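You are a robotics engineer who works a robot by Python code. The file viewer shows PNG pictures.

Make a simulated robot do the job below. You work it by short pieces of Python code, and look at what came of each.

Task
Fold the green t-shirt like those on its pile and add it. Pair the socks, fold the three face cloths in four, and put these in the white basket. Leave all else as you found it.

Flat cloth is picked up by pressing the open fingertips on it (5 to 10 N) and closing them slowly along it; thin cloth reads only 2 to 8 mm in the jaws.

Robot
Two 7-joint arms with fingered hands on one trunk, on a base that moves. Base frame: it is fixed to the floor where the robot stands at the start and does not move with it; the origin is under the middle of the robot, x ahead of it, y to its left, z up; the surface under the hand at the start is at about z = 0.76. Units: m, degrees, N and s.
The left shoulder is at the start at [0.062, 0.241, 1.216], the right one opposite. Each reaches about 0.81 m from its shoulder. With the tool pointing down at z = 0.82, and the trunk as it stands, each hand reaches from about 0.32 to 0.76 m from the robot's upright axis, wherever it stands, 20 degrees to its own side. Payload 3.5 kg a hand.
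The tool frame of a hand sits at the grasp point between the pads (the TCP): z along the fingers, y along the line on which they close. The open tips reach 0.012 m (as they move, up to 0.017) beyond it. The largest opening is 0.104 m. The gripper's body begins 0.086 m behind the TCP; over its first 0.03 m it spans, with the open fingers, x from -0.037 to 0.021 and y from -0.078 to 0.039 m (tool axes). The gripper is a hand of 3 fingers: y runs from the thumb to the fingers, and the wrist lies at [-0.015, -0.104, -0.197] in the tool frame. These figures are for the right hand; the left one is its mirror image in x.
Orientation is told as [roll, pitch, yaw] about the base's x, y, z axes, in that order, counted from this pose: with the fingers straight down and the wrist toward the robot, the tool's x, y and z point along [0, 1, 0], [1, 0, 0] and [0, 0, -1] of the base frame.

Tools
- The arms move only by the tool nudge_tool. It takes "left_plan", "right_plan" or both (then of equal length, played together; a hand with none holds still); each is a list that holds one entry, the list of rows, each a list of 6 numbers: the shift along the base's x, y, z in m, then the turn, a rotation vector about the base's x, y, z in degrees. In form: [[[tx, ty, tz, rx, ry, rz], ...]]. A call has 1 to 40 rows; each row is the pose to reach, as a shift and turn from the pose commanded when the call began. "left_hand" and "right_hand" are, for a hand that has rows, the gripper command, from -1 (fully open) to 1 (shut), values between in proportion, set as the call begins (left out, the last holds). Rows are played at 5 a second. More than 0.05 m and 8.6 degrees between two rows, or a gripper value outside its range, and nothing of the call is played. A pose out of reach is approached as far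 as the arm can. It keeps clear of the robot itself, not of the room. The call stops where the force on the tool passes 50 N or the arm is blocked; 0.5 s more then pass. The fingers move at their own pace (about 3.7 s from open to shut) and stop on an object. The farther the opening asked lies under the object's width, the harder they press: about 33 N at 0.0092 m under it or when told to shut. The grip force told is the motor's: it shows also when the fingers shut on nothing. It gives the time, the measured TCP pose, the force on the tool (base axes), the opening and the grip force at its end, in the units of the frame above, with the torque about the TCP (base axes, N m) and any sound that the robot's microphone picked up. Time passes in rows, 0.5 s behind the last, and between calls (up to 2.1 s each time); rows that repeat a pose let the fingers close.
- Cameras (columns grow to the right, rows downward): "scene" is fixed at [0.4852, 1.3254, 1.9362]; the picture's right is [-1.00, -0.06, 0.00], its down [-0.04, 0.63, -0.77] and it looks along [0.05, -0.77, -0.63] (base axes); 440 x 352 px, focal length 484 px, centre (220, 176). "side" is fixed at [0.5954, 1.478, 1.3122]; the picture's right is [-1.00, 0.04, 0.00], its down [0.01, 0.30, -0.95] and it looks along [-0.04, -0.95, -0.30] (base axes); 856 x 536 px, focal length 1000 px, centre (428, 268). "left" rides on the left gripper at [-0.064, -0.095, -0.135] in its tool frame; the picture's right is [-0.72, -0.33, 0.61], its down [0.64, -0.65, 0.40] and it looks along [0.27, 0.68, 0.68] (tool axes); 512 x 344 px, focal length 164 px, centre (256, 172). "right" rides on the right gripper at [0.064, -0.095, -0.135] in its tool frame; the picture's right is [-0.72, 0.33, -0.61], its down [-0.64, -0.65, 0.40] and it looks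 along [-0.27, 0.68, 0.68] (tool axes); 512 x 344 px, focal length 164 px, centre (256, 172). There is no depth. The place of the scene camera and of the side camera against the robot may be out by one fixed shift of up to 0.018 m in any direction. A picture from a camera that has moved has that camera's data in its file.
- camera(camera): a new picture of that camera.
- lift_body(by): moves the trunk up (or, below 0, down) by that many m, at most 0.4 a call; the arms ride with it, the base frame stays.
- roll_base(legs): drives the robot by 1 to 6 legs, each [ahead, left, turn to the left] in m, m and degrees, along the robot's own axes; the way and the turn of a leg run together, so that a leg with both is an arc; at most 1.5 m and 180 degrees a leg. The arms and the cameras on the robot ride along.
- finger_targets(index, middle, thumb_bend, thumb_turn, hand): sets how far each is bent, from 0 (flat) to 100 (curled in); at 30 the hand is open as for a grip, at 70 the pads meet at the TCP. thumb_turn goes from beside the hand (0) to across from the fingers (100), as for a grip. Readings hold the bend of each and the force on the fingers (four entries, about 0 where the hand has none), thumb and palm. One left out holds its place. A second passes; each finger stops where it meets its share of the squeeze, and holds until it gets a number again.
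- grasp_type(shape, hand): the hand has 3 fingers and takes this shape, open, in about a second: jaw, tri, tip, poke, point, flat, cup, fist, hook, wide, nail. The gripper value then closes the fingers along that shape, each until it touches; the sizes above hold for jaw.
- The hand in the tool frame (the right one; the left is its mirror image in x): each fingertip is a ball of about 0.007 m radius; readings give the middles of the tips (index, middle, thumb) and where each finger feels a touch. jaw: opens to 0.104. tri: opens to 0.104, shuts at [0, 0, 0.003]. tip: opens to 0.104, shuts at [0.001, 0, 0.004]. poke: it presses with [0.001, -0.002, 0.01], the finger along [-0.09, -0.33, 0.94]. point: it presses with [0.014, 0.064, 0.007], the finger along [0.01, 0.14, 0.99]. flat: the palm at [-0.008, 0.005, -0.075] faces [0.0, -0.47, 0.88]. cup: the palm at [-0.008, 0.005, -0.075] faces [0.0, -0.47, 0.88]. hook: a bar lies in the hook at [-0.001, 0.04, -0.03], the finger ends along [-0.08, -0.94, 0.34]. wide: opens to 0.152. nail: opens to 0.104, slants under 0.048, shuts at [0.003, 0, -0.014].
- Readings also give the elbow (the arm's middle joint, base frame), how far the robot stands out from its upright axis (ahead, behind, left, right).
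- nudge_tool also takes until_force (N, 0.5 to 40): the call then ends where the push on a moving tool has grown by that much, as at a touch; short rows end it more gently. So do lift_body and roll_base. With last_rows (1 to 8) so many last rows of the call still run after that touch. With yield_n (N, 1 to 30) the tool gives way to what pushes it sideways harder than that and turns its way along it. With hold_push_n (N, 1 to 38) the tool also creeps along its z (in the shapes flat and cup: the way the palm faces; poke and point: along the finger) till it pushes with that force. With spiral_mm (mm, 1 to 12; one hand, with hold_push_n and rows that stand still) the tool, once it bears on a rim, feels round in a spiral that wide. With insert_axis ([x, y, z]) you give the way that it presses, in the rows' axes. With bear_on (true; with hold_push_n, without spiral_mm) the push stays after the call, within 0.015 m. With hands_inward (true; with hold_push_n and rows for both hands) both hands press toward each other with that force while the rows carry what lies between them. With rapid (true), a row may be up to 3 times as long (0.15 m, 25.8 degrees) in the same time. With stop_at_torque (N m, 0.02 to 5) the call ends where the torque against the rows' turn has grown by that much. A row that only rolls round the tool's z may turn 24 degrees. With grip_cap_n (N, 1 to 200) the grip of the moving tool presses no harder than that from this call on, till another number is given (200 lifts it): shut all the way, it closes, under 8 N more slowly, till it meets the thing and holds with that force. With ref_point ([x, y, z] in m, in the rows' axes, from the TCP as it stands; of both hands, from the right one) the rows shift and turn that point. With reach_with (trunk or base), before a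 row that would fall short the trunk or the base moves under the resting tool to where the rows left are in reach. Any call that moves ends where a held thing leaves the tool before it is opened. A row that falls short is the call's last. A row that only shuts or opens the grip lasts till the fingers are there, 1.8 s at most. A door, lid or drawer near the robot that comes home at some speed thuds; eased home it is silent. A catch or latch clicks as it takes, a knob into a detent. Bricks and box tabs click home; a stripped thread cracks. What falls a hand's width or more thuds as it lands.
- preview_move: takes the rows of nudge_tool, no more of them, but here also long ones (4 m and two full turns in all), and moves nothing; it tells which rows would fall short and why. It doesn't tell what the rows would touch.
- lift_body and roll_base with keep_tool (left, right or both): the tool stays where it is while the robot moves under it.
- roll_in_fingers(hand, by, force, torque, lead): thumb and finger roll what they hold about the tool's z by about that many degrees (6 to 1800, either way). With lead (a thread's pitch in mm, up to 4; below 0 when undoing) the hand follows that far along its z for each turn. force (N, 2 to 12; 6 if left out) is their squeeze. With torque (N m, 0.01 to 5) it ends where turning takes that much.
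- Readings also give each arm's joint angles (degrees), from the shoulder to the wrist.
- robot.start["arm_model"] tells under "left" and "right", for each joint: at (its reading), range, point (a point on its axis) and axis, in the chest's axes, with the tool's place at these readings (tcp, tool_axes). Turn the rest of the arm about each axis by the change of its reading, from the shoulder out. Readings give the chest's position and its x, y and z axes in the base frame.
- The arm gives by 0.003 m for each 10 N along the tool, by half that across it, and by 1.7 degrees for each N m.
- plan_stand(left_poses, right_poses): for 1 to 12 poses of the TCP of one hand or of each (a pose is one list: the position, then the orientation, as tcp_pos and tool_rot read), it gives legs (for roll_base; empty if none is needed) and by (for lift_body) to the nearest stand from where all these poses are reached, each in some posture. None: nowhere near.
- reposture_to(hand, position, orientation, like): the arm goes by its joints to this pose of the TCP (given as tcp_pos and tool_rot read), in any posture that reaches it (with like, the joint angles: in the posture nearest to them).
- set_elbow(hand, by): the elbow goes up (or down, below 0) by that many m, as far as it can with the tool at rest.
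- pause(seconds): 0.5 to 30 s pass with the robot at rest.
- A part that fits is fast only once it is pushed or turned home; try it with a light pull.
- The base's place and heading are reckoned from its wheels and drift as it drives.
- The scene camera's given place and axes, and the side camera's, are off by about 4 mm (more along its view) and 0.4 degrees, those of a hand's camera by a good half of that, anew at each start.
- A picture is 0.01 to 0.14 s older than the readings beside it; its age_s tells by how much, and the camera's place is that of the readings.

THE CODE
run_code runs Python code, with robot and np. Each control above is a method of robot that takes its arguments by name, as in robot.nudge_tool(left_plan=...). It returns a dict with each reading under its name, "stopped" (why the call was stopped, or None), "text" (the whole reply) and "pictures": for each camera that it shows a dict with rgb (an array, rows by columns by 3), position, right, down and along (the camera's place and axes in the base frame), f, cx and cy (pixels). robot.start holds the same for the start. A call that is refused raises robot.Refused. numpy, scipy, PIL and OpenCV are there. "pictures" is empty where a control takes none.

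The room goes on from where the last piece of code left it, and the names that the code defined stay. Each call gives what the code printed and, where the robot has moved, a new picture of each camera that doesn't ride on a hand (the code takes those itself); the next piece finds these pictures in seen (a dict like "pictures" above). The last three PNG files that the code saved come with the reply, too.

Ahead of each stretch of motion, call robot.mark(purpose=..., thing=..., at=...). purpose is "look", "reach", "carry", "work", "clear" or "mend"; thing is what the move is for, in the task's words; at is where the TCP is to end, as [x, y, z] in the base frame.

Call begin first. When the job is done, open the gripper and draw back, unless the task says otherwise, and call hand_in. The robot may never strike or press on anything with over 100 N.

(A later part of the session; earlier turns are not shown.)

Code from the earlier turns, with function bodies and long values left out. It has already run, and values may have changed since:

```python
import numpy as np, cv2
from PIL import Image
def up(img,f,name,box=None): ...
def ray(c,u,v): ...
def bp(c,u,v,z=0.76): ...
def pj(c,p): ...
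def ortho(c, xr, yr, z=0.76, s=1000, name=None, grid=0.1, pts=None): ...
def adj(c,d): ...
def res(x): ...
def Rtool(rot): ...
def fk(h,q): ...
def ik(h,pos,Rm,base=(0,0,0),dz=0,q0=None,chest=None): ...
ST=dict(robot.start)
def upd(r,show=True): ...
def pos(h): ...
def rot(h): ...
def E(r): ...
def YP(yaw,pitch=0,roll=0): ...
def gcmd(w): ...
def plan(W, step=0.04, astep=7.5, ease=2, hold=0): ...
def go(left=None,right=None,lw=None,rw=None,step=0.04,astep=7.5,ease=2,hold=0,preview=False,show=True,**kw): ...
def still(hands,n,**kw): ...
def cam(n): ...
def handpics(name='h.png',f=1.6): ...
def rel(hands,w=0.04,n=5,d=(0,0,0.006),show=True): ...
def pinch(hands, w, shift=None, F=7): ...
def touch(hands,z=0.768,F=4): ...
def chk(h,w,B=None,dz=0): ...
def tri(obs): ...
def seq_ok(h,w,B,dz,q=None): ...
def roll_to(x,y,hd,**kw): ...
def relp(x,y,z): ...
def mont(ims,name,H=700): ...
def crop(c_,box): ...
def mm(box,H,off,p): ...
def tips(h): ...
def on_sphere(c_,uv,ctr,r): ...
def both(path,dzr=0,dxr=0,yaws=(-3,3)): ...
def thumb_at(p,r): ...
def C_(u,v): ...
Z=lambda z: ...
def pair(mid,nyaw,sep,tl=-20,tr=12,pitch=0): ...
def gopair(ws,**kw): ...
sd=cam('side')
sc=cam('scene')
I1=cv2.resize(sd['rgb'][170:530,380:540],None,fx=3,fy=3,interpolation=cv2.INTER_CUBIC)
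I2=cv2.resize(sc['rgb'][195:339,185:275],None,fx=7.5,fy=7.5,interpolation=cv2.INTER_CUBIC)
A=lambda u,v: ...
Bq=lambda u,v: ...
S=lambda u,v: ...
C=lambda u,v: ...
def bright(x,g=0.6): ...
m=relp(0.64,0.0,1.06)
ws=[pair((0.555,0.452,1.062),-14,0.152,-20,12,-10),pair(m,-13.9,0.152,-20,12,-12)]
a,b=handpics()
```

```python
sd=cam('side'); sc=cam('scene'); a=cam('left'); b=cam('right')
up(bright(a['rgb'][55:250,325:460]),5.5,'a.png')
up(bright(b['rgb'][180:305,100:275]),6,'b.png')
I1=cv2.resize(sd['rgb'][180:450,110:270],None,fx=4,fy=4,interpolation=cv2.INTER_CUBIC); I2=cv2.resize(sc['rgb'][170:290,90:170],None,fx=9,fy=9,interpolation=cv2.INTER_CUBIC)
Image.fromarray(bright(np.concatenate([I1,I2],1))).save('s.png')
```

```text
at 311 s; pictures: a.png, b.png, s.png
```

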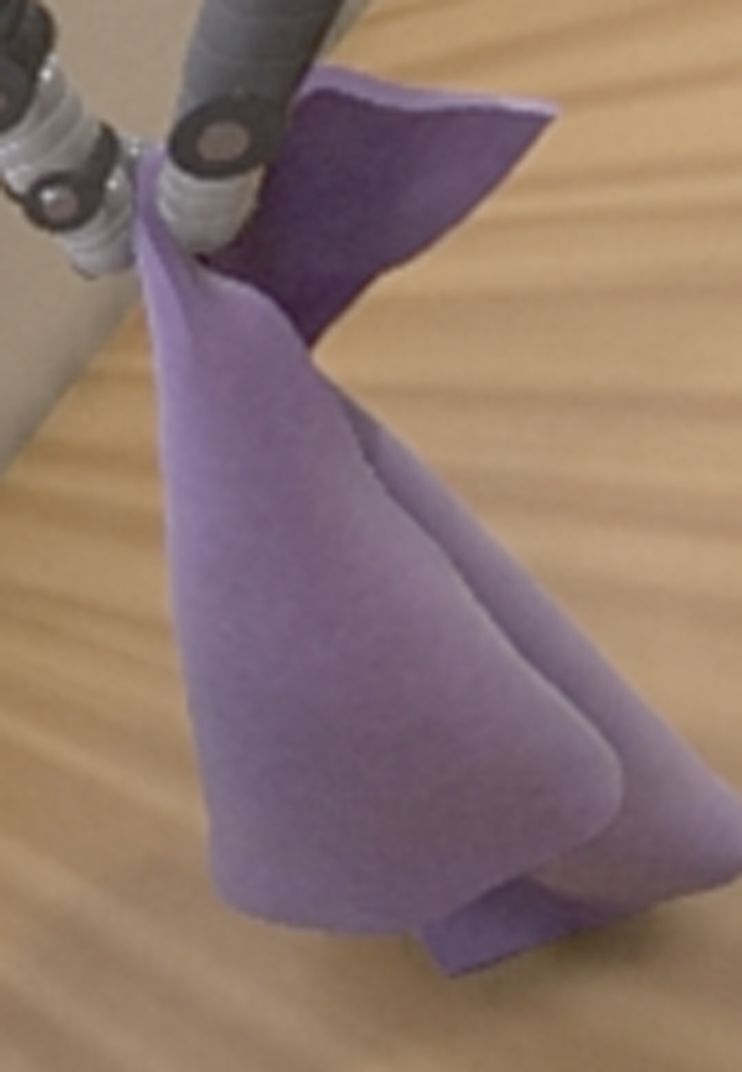

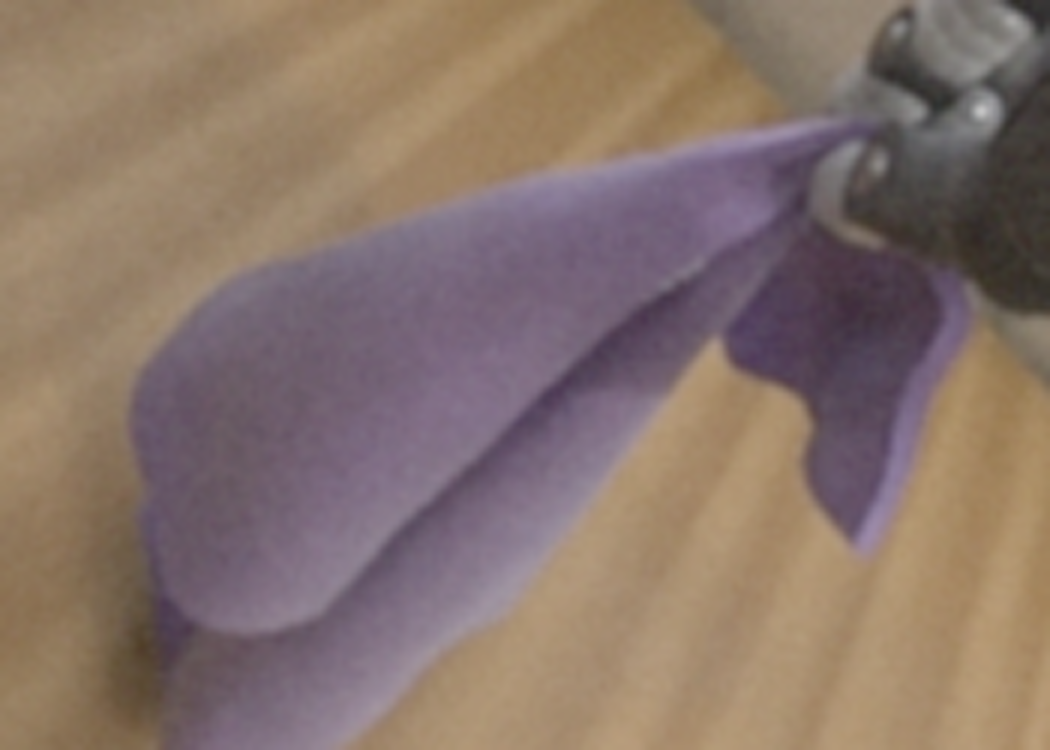

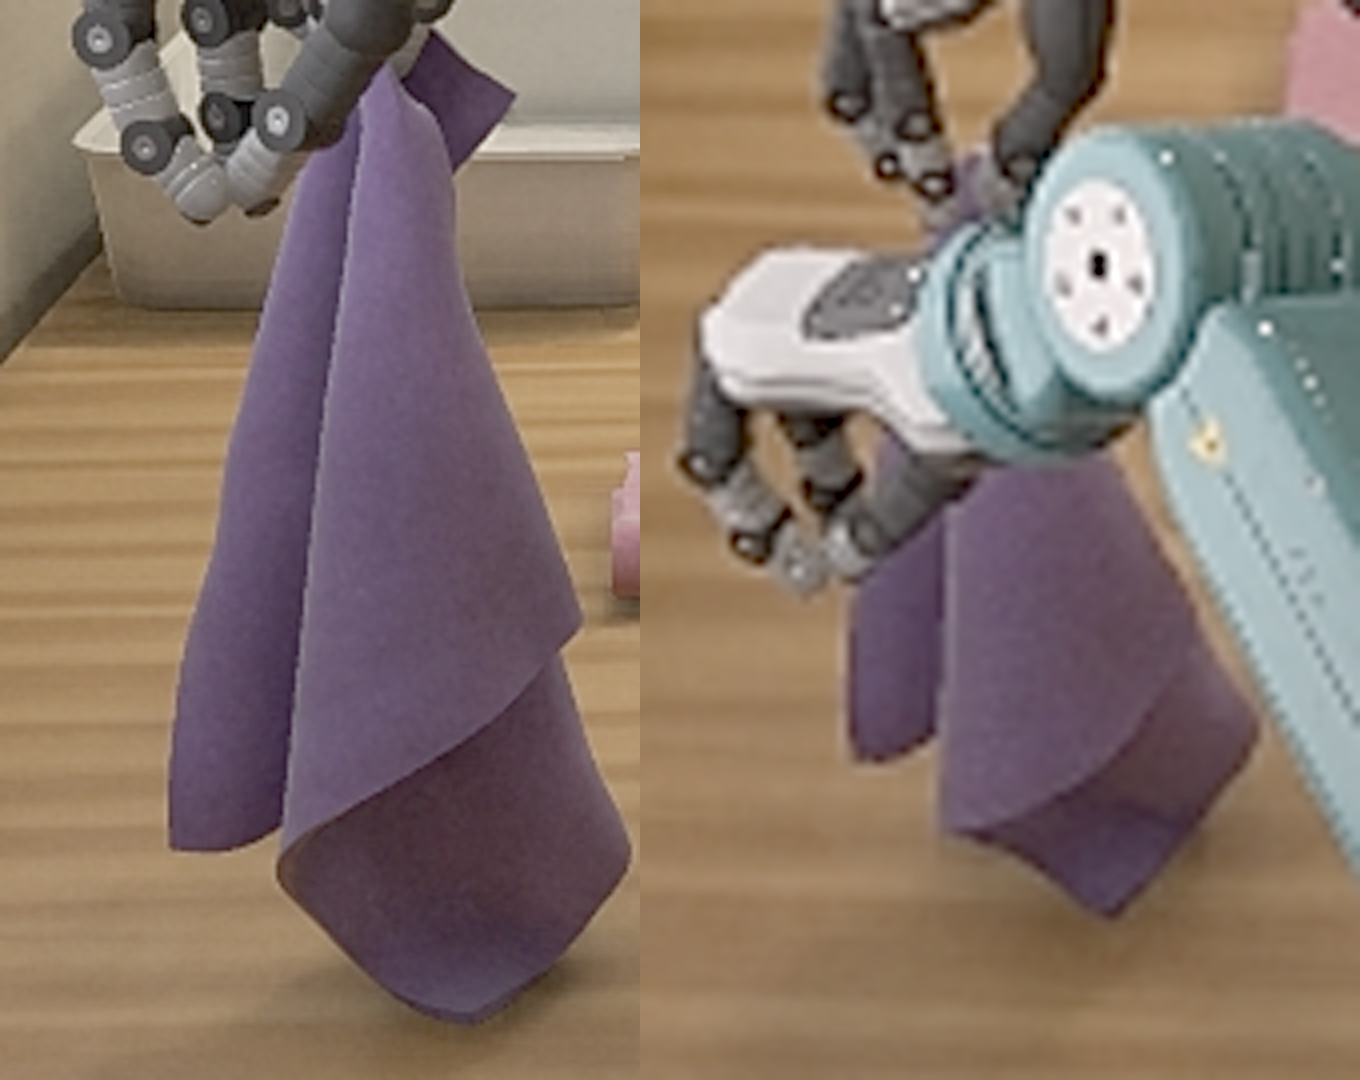

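```python
A=lambda u,v:(a,(325+u/5.5,55+v/5.5)); Bq=lambda u,v:(b,(100+u/6,180+v/6)); S=lambda u,v:(sd,(110+u/4,180+v/4)); C=lambda u,v:(sc,(90+(u-640)/9,170+v/9))
print('B tip',tri([A(618,800),Bq(300,622),S(582,625),C(1195,630)]))
print('front sheet far bulge',tri([A(215,890),S(280,865),C(945,825)]))
print('C',tri([A(450,978),S(470,1022),C(1115,918)]))
print('2nd cone bulge',tri([A(745,855),S(630,860),C(1258,735)]))
print('3rd',tri([S(175,848),C(858,758)]))
print('A true',tri([A(557,110),Bq(865,555),S(517,95)]))
print(a['position'],b['position'])
# edge of the front sheet: match along epipolar lines
def poly(P,n=200):
    P=np.array(P,float); s=np.r_[0,np.cumsum(np.linalg.norm(np.diff(P,axis=0),axis=1))]; t=np.linspace(0,s[-1],n)
    return np.c_[np.interp(t,s,P[:,0]),np.interp(t,s,P[:,1])]
eS=poly([(400,85),(440,125),(455,190),(460,280),(500,400),(550,540),(582,622)])
for uv in [(800,205),(700,265),(600,340),(500,430),(400,530),(325,605)]:
    res=[tri([Bq(*uv),S(*q)]) for q in eS]; i=int(np.argmin([sum(r[1]) for r in res])); print(uv,res[i],eS[i].round())
up(bright(b['rgb'][200:320,95:235]),8,'b.png')
```

```text
B tip (array([0.7589, 0.3147, 0.8704]), [np.float64(3.9), np.float64(6.0), np.float64(4.0), np.float64(2.3)])
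front sheet far bulge (array([0.8384, 0.376 , 0.825 ]), [np.float64(1.5), np.float64(2.4), np.float64(0.5)])
C (array([0.7914, 0.3538, 0.7597]), [np.float64(1.1), np.float64(1.7), np.float64(0.9)])
2nd cone bulge (array([0.7493, 0.287 , 0.7825]), [np.float64(2.1), np.float64(1.4), np.float64(1.1)])
3rd (array([0.8796, 0.3361, 0.813 ]), [np.float64(1.4), np.float64(0.5)])
A true (array([0.7737, 0.2681, 1.0313]), [np.float64(2.1), np.float64(1.2), np.float64(1.1)])
[0.6802 0.4446 1.1723] [0.6829 0.3489 1.1725]
(800, 205) (array([0.8009, 0.3152, 1.0448]), [np.float64(0.2), np.float64(0.2)]) [404.  89.]
(700, 265) (array([0.7895, 0.3195, 1.0301]), [np.float64(0.1), np.float64(0.1)]) [444. 140.]
(600, 340) (array([0.7874, 0.3188, 0.9968]), [np.float64(0.1), np.float64(0.1)]) [458. 249.]
(500, 430) (array([0.7811, 0.3165, 0.9606]), [np.float64(0.1), np.float64(0.1)]) [488. 363.]
(400, 530) (array([0.7714, 0.313 , 0.9219]), [np.float64(0.1), np.float64(0.1)]) [529. 481.]
(325, 605) (array([0.763 , 0.3102, 0.8908]), [np.float64(0.0), np.float64(0.1)]) [563. 573.]
at 311 s; pictures: b.png
```

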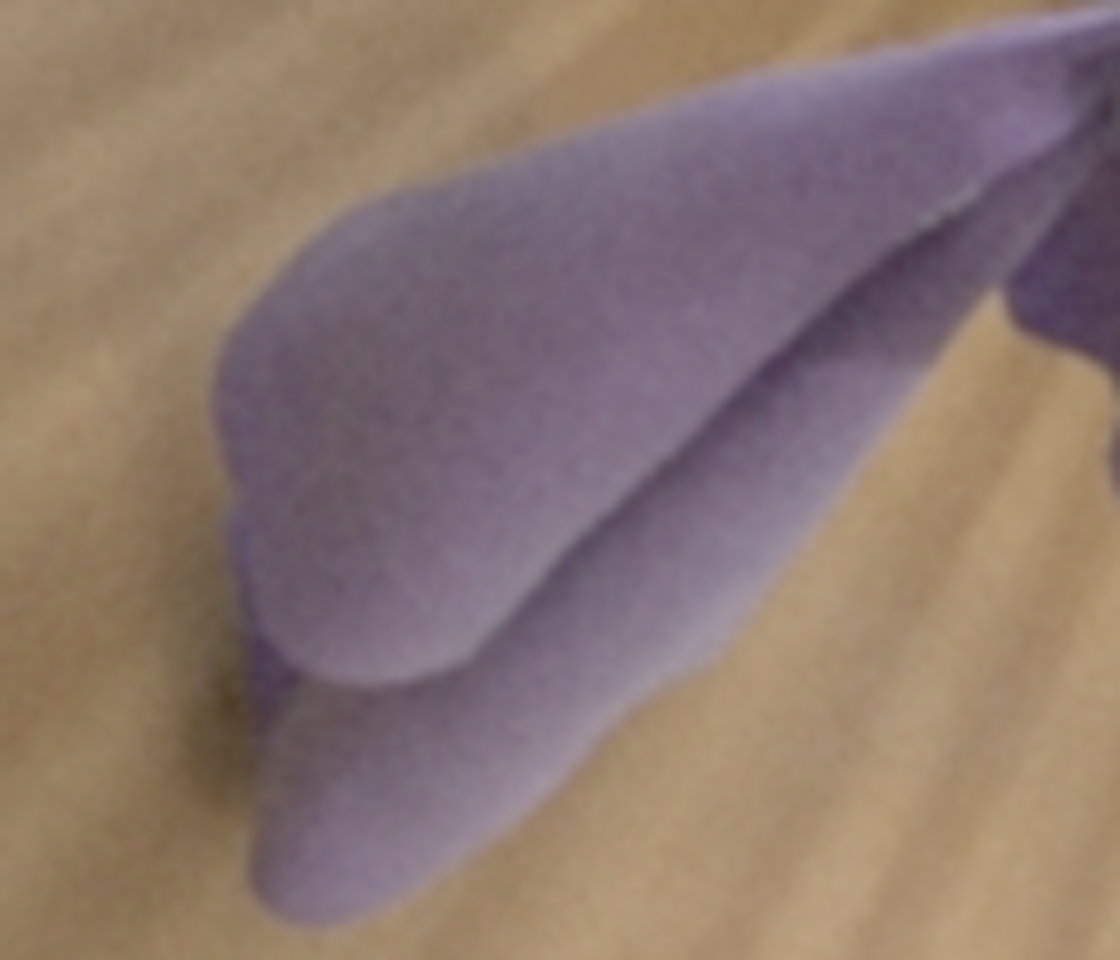

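```python
def HSK(psi,phi): return YP(90+psi,0,-(90-phi))
rg=HSK(-25,25); zt=rg.apply([0,0,-1]); print(zt, rg.apply([1,0,0]))
G=np.array([0.774,0.326,0.895])
L=[((0.76,0.47,1.02),YP(5,-10,-22)),((0.715,0.41,0.95),YP(40,-4,-48)),(G-0.07*zt,rg)]
go(left=L+[(G,rg)],preview=True)
chk('left',L+[(G,rg)])
print(ST['left_joint angles']); print([j['range'] for j in robot.start['arm_model']['left']['joints']] if 'joints' in robot.start['arm_model']['left'] else robot.start['arm_model']['left'].keys())
```

```text
[ 0.8213938  -0.38302222 -0.42261826] [4.22618262e-01 9.06307787e-01 5.55111512e-17]
18 rows every row is in reach
left fingertips at the last pose, as now bent (base frame): [[0.783, 0.326, 0.9], [0.775, 0.33, 0.883], [0.773, 0.323, 0.892]]
left [0.76 0.47 1.02] [-22. -10.   5.] [ 62.  32. -53. 108.  31. -75.  71.] 0.0 [0.48 0.77 1.08]
left [0.715 0.41  0.95 ] [-48.  -4.  40.] [ 38.  18. -55. 114. -14. -82. 115.] 0.0 [0.41 0.69 0.97]
left [0.717 0.353 0.925] [-65.   0.  65.] [ 34.  -2. -65.  91. -45. -89. 149.] 0.0 [0.39 0.59 0.95]
left [0.774 0.326 0.895] [-65.   0.  65.] [ 41.  -9. -63.  67. -43. -78. 158.] 0.0 [0.42 0.55 0.98]
[79.3, 25.6, -61.6, 88.3, 44.1, -68.9, 36.7]
dict_keys(['at', 'range', 'point', 'axis', 'slides', 'tcp', 'tool_axes'])
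at 313 s; pictures: scene, side
```

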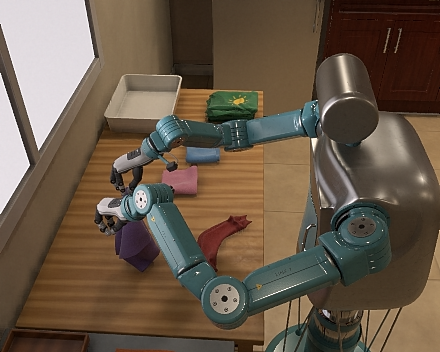

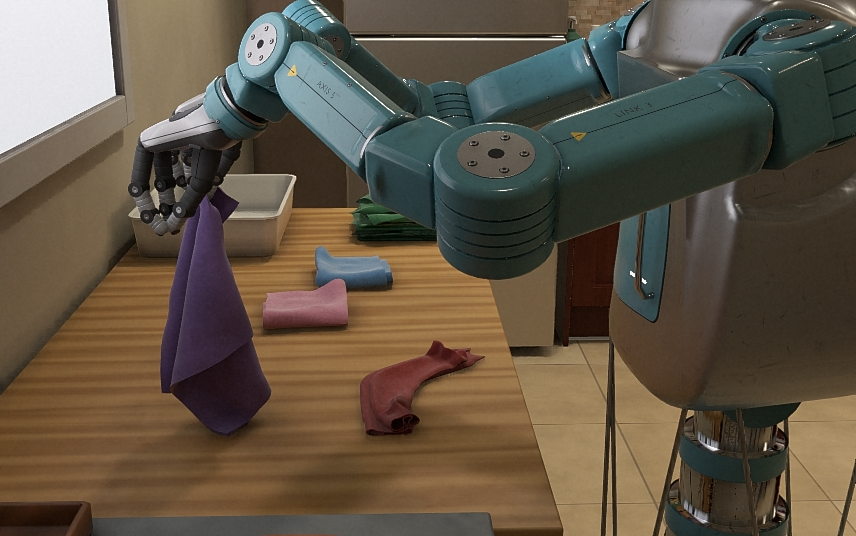

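```python
print(robot.start['arm_model']['left']['range'])
robot.mark(purpose='mend',thing='purple face cloth',at=list(G-0.075*zt))
L=[((0.76,0.47,1.02),YP(5,-10,-22)),((0.71,0.41,0.955),YP(40,-4,-48)),(G-0.075*zt,rg)]
go(left=L,lw=0.05)
a,b=handpics()
a0,b0=a,b
```

```text
[[-66.0, 170.0], [-23.0, 147.0], [-147.0, 147.0], [2.0, 144.0], [-164.0, 164.0], [-115.0, 115.0], [-172.0, 172.0]]
t 316.3 stopped: None base [0.1782, 0.3868, -0.8]
  left [0.7126, 0.3549, 0.9268] [-65.0, -0.1, 65.1] F [1.6, 1.4, -0.7] w 0.0504 g 0.0 el [0.392, 0.593, 0.9571]
  right [0.8141, 0.3105, 1.0598] [0.0, -12.0, 11.5] F [-1.1, -0.8, 0.4] w 0.0 g 33.6 el [0.509, 0.087, 1.098]
   ["left joints allow a turn about the tool's z of: [220.0, -30.0]"]
at 316 s; pictures: scene, side, h.png
```

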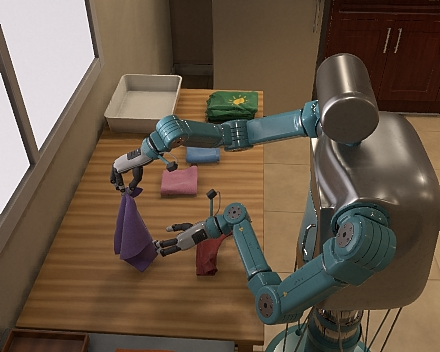

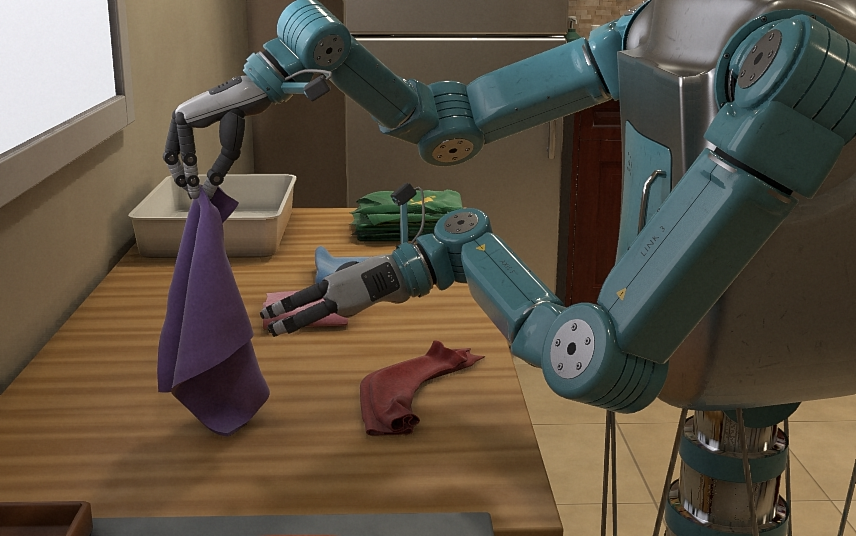

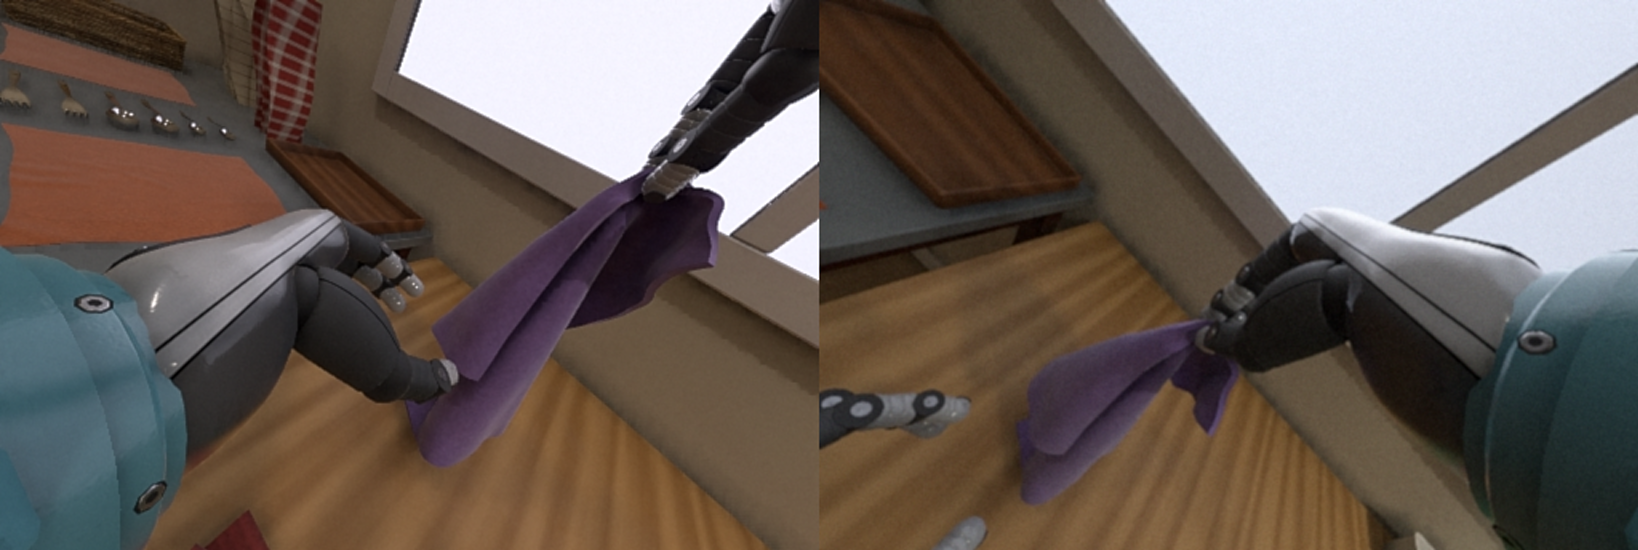

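```python
sd=cam('side'); sc=cam('scene'); a=cam('left'); b=cam('right')
print(np.abs(a['rgb'].astype(int)-a0['rgb']).mean())
up(bright(a['rgb'][150:300,240:390]),7,'a.png')
up(bright(b['rgb'][200:320,95:235]),8,'b.png')
I1=cv2.resize(sd['rgb'][180:450,140:300],None,fx=4,fy=4,interpolation=cv2.INTER_CUBIC); I2=cv2.resize(sc['rgb'][170:290,90:170],None,fx=9,fy=9,interpolation=cv2.INTER_CUBIC)
Image.fromarray(bright(np.concatenate([I1,I2],1))).save('s.png')
```

```text
2.866614053415698
at 319 s; pictures: a.png, b.png, s.png
```

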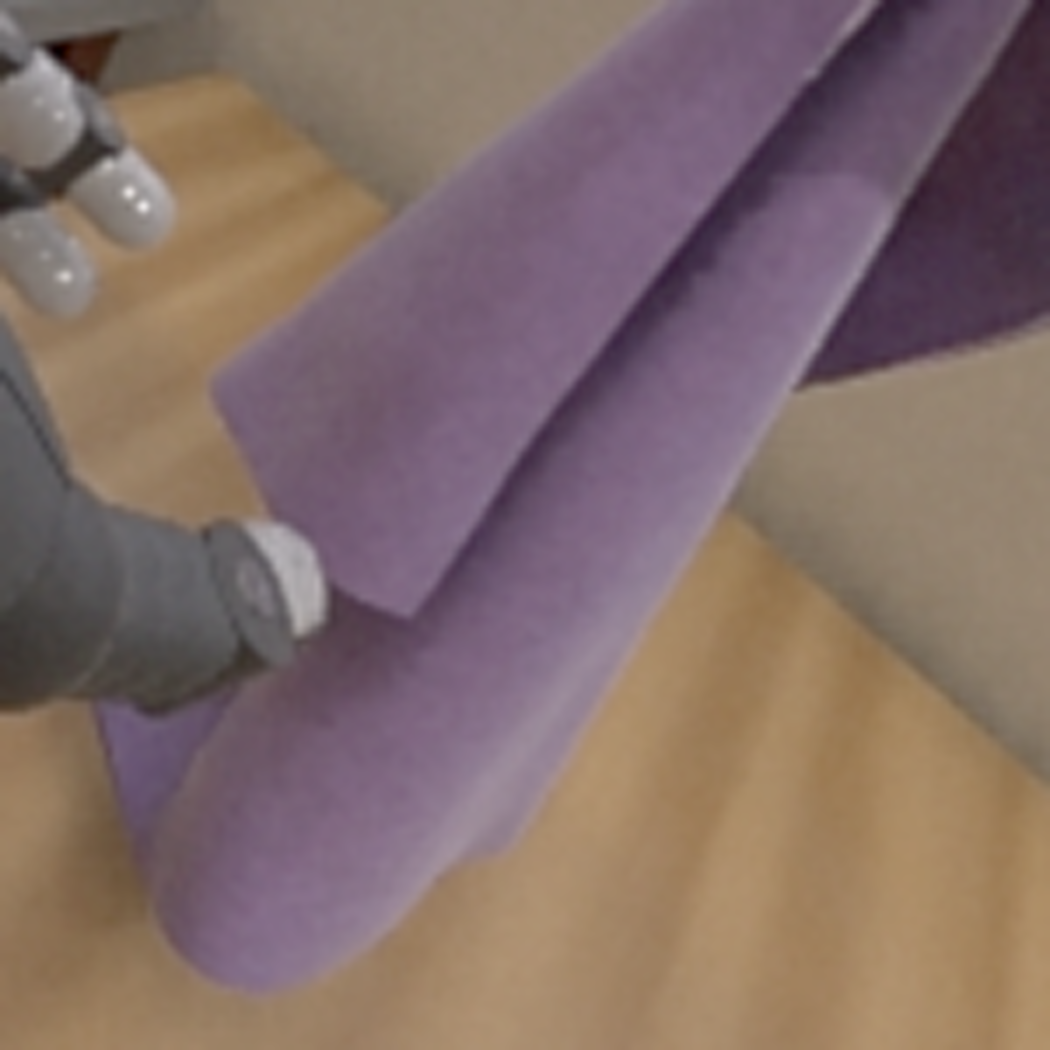

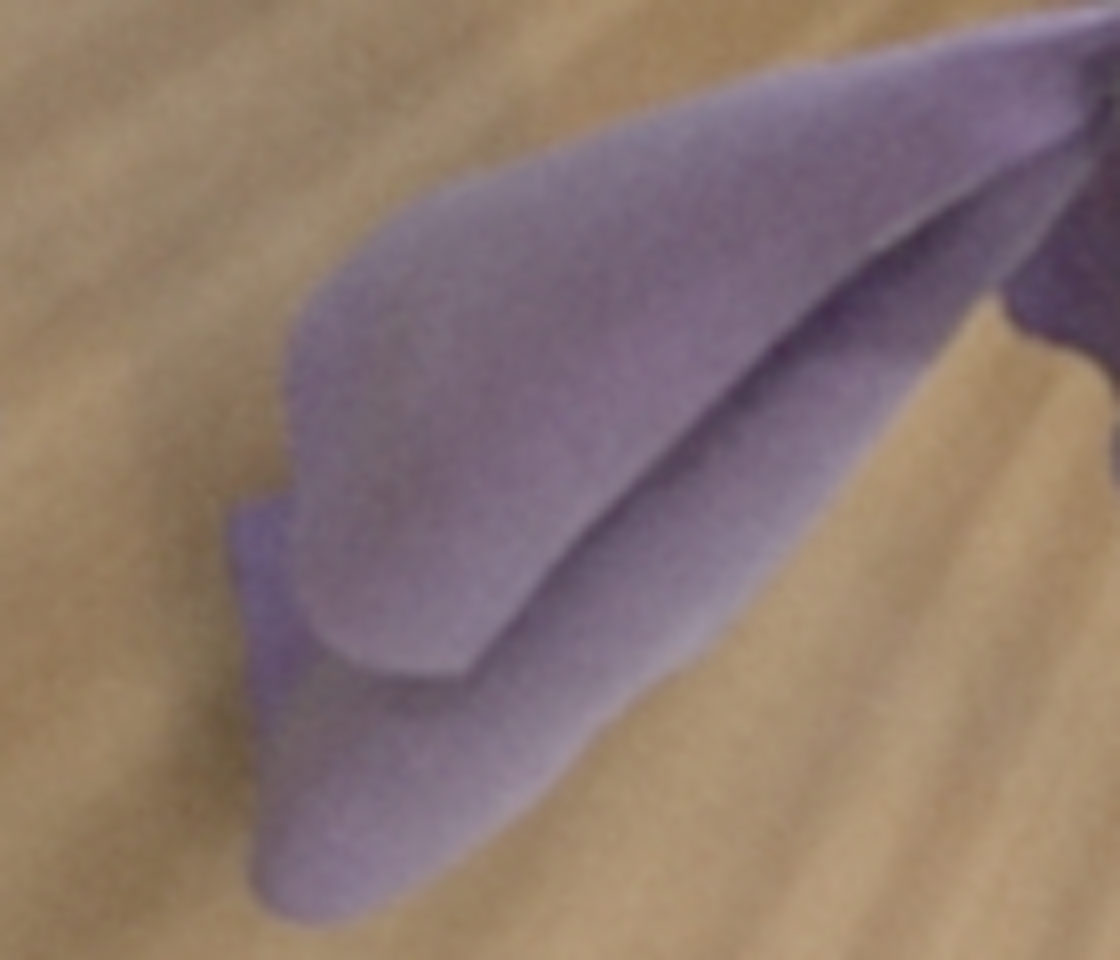

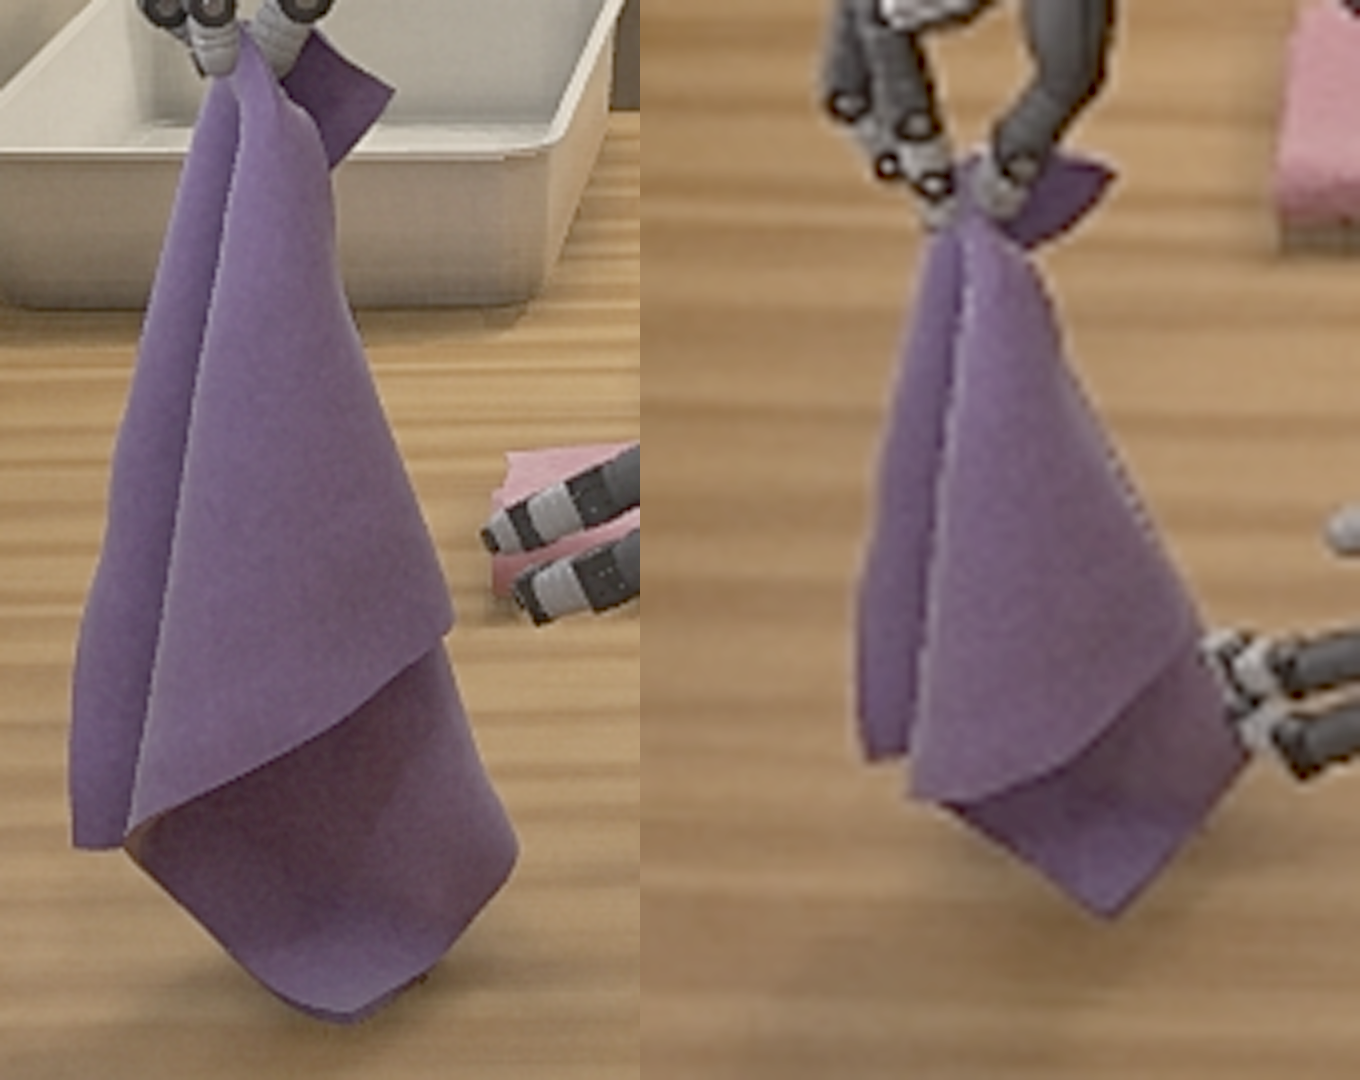

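```python
A=lambda u,v:(a,(240+u/7,150+v/7)); Bq=lambda u,v:(b,(95+u/8,200+v/8)); S=lambda u,v:(sd,(140+u/4,180+v/4)); C=lambda u,v:(sc,(90+(u-640)/9,170+v/9))
print('B',tri([A(412,618),Bq(465,675)]), pj(sd,tri([A(412,618),Bq(465,675)])[0]))
def match(F1,pts,F2,line):
    e=poly(line)
    for uv in pts:
        res=[tri([F1(*uv),F2(*q)]) for q in e]; i=int(np.argmin([sum(r[1]) for r in res])); print(uv,res[i],e[i].round())
print('edge2'); match(Bq,[(420,675),(370,668),(330,640),(305,590),(295,520),(288,440),(288,360)],S,[(452,632),(420,650),(380,690),(330,725),(260,765),(200,795),(128,835)])
print('edge1'); match(Bq,[(520,615),(600,515),(700,415),(850,268)],A,[(412,618),(470,535),(540,425),(650,290),(760,140),(880,0)])
print('cone',tri([A(255,992),Bq(305,922),S(518,855)]))
print('C',tri([Bq(232,510),S(345,1022),C(1115,918)]))
```

```text
B (array([0.7601, 0.3071, 0.8901]), [np.float64(0.8), np.float64(0.7)]) [253.48087469 322.96336821]
edge2
(420, 675) (array([0.761 , 0.3113, 0.872 ]), [np.float64(0.1), np.float64(0.1)]) [452. 632.]
(370, 668) (array([0.7584, 0.3188, 0.8745]), [np.float64(1.8), np.float64(1.4)]) [452. 632.]
(330, 640) (array([0.757 , 0.3271, 0.8777]), [np.float64(2.0), np.float64(1.6)]) [452. 632.]
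(305, 590) (array([0.7571, 0.336 , 0.8815]), [np.float64(0.6), np.float64(0.4)]) [452. 632.]
(295, 520) (array([0.7619, 0.3455, 0.882 ]), [np.float64(0.0), np.float64(0.1)]) [433. 642.]
(288, 440) (array([0.77  , 0.3564, 0.8784]), [np.float64(0.1), np.float64(0.1)]) [402. 668.]
(288, 360) (array([0.7802, 0.3674, 0.8722]), [np.float64(0.0), np.float64(0.1)]) [363. 702.]
edge1
(520, 615) (array([0.7743, 0.3058, 0.8779]), [np.float64(0.0), np.float64(0.0)]) [412. 618.]
(600, 515) (array([0.7904, 0.3081, 0.8865]), [np.float64(0.0), np.float64(0.0)]) [461. 548.]
(700, 415) (array([0.7898, 0.3141, 0.9403]), [np.float64(0.0), np.float64(0.0)]) [598. 354.]
(850, 268) (array([0.797 , 0.3185, 0.9873]), [np.float64(0.0), np.float64(0.0)]) [766. 133.]
cone (array([0.7488, 0.2815, 0.7868]), [np.float64(5.2), np.float64(4.6), np.float64(2.4)])
C (array([0.791 , 0.3564, 0.7612]), [np.float64(1.7), np.float64(2.5), np.float64(0.5)])
at 319 s; pictures: none, as the robot has not moved
```

```python
robot.mark(purpose='mend',thing='purple face cloth',at=[0.815,0.29,1.095])
R_=[((0.815,0.305,1.085),YP(0,-12)),((0.815,0.29,1.095),YP(-48,-12))]
go(right=R_,step=0.012,astep=5,ease=3,preview=True)
go(right=R_,step=0.012,astep=5,ease=3)
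```

```text
15 rows every row is in reach
right fingertips at the last pose, as now bent (base frame): [[0.823, 0.291, 1.091], [0.813, 0.28, 1.093], [0.81, 0.297, 1.09]]
t 321.9 stopped: None base [0.1782, 0.3868, -0.8]
  left [0.7121, 0.3548, 0.9271] [-65.0, 0.0, 65.0] F [1.8, 1.4, -0.3] w 0.0504 g 0.1 el [0.392, 0.593, 0.955]
  right [0.8147, 0.2901, 1.0943] [-0.1, -11.9, -48.0] F [-0.9, -0.3, -0.1] w 0.0 g 32.9 el [0.534, 0.187, 1.174]
   ["right joints allow a turn about the tool's z of: [20.0, -140.0]"]
at 322 s; pictures: scene, side
```

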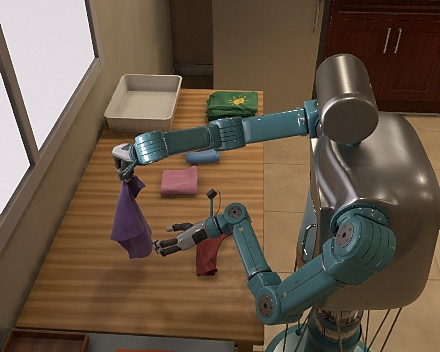

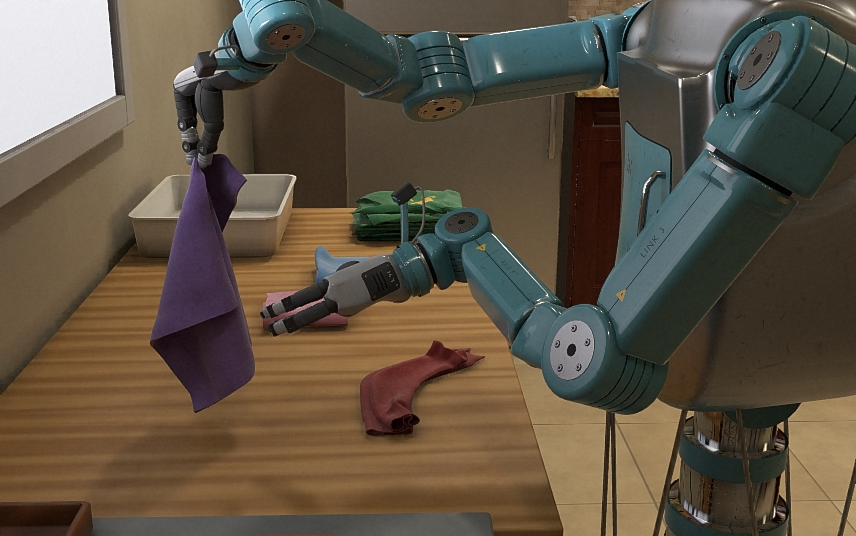

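```python
sd=cam('side'); sc=cam('scene'); a=cam('left'); b=cam('right')
up(bright(a['rgb'][90:300,230:440]),5,'a.png')
up(bright(b['rgb'][180:340,80:280]),6,'b.png')
I1=cv2.resize(sd['rgb'][150:420,130:300],None,fx=4,fy=4,interpolation=cv2.INTER_CUBIC); I2=cv2.resize(sc['rgb'][160:280,90:180],None,fx=9,fy=9,interpolation=cv2.INTER_CUBIC)
Image.fromarray(bright(np.concatenate([I1,I2],1))).save('s.png')
```

```text
at 322 s; pictures: a.png, b.png, s.png
```

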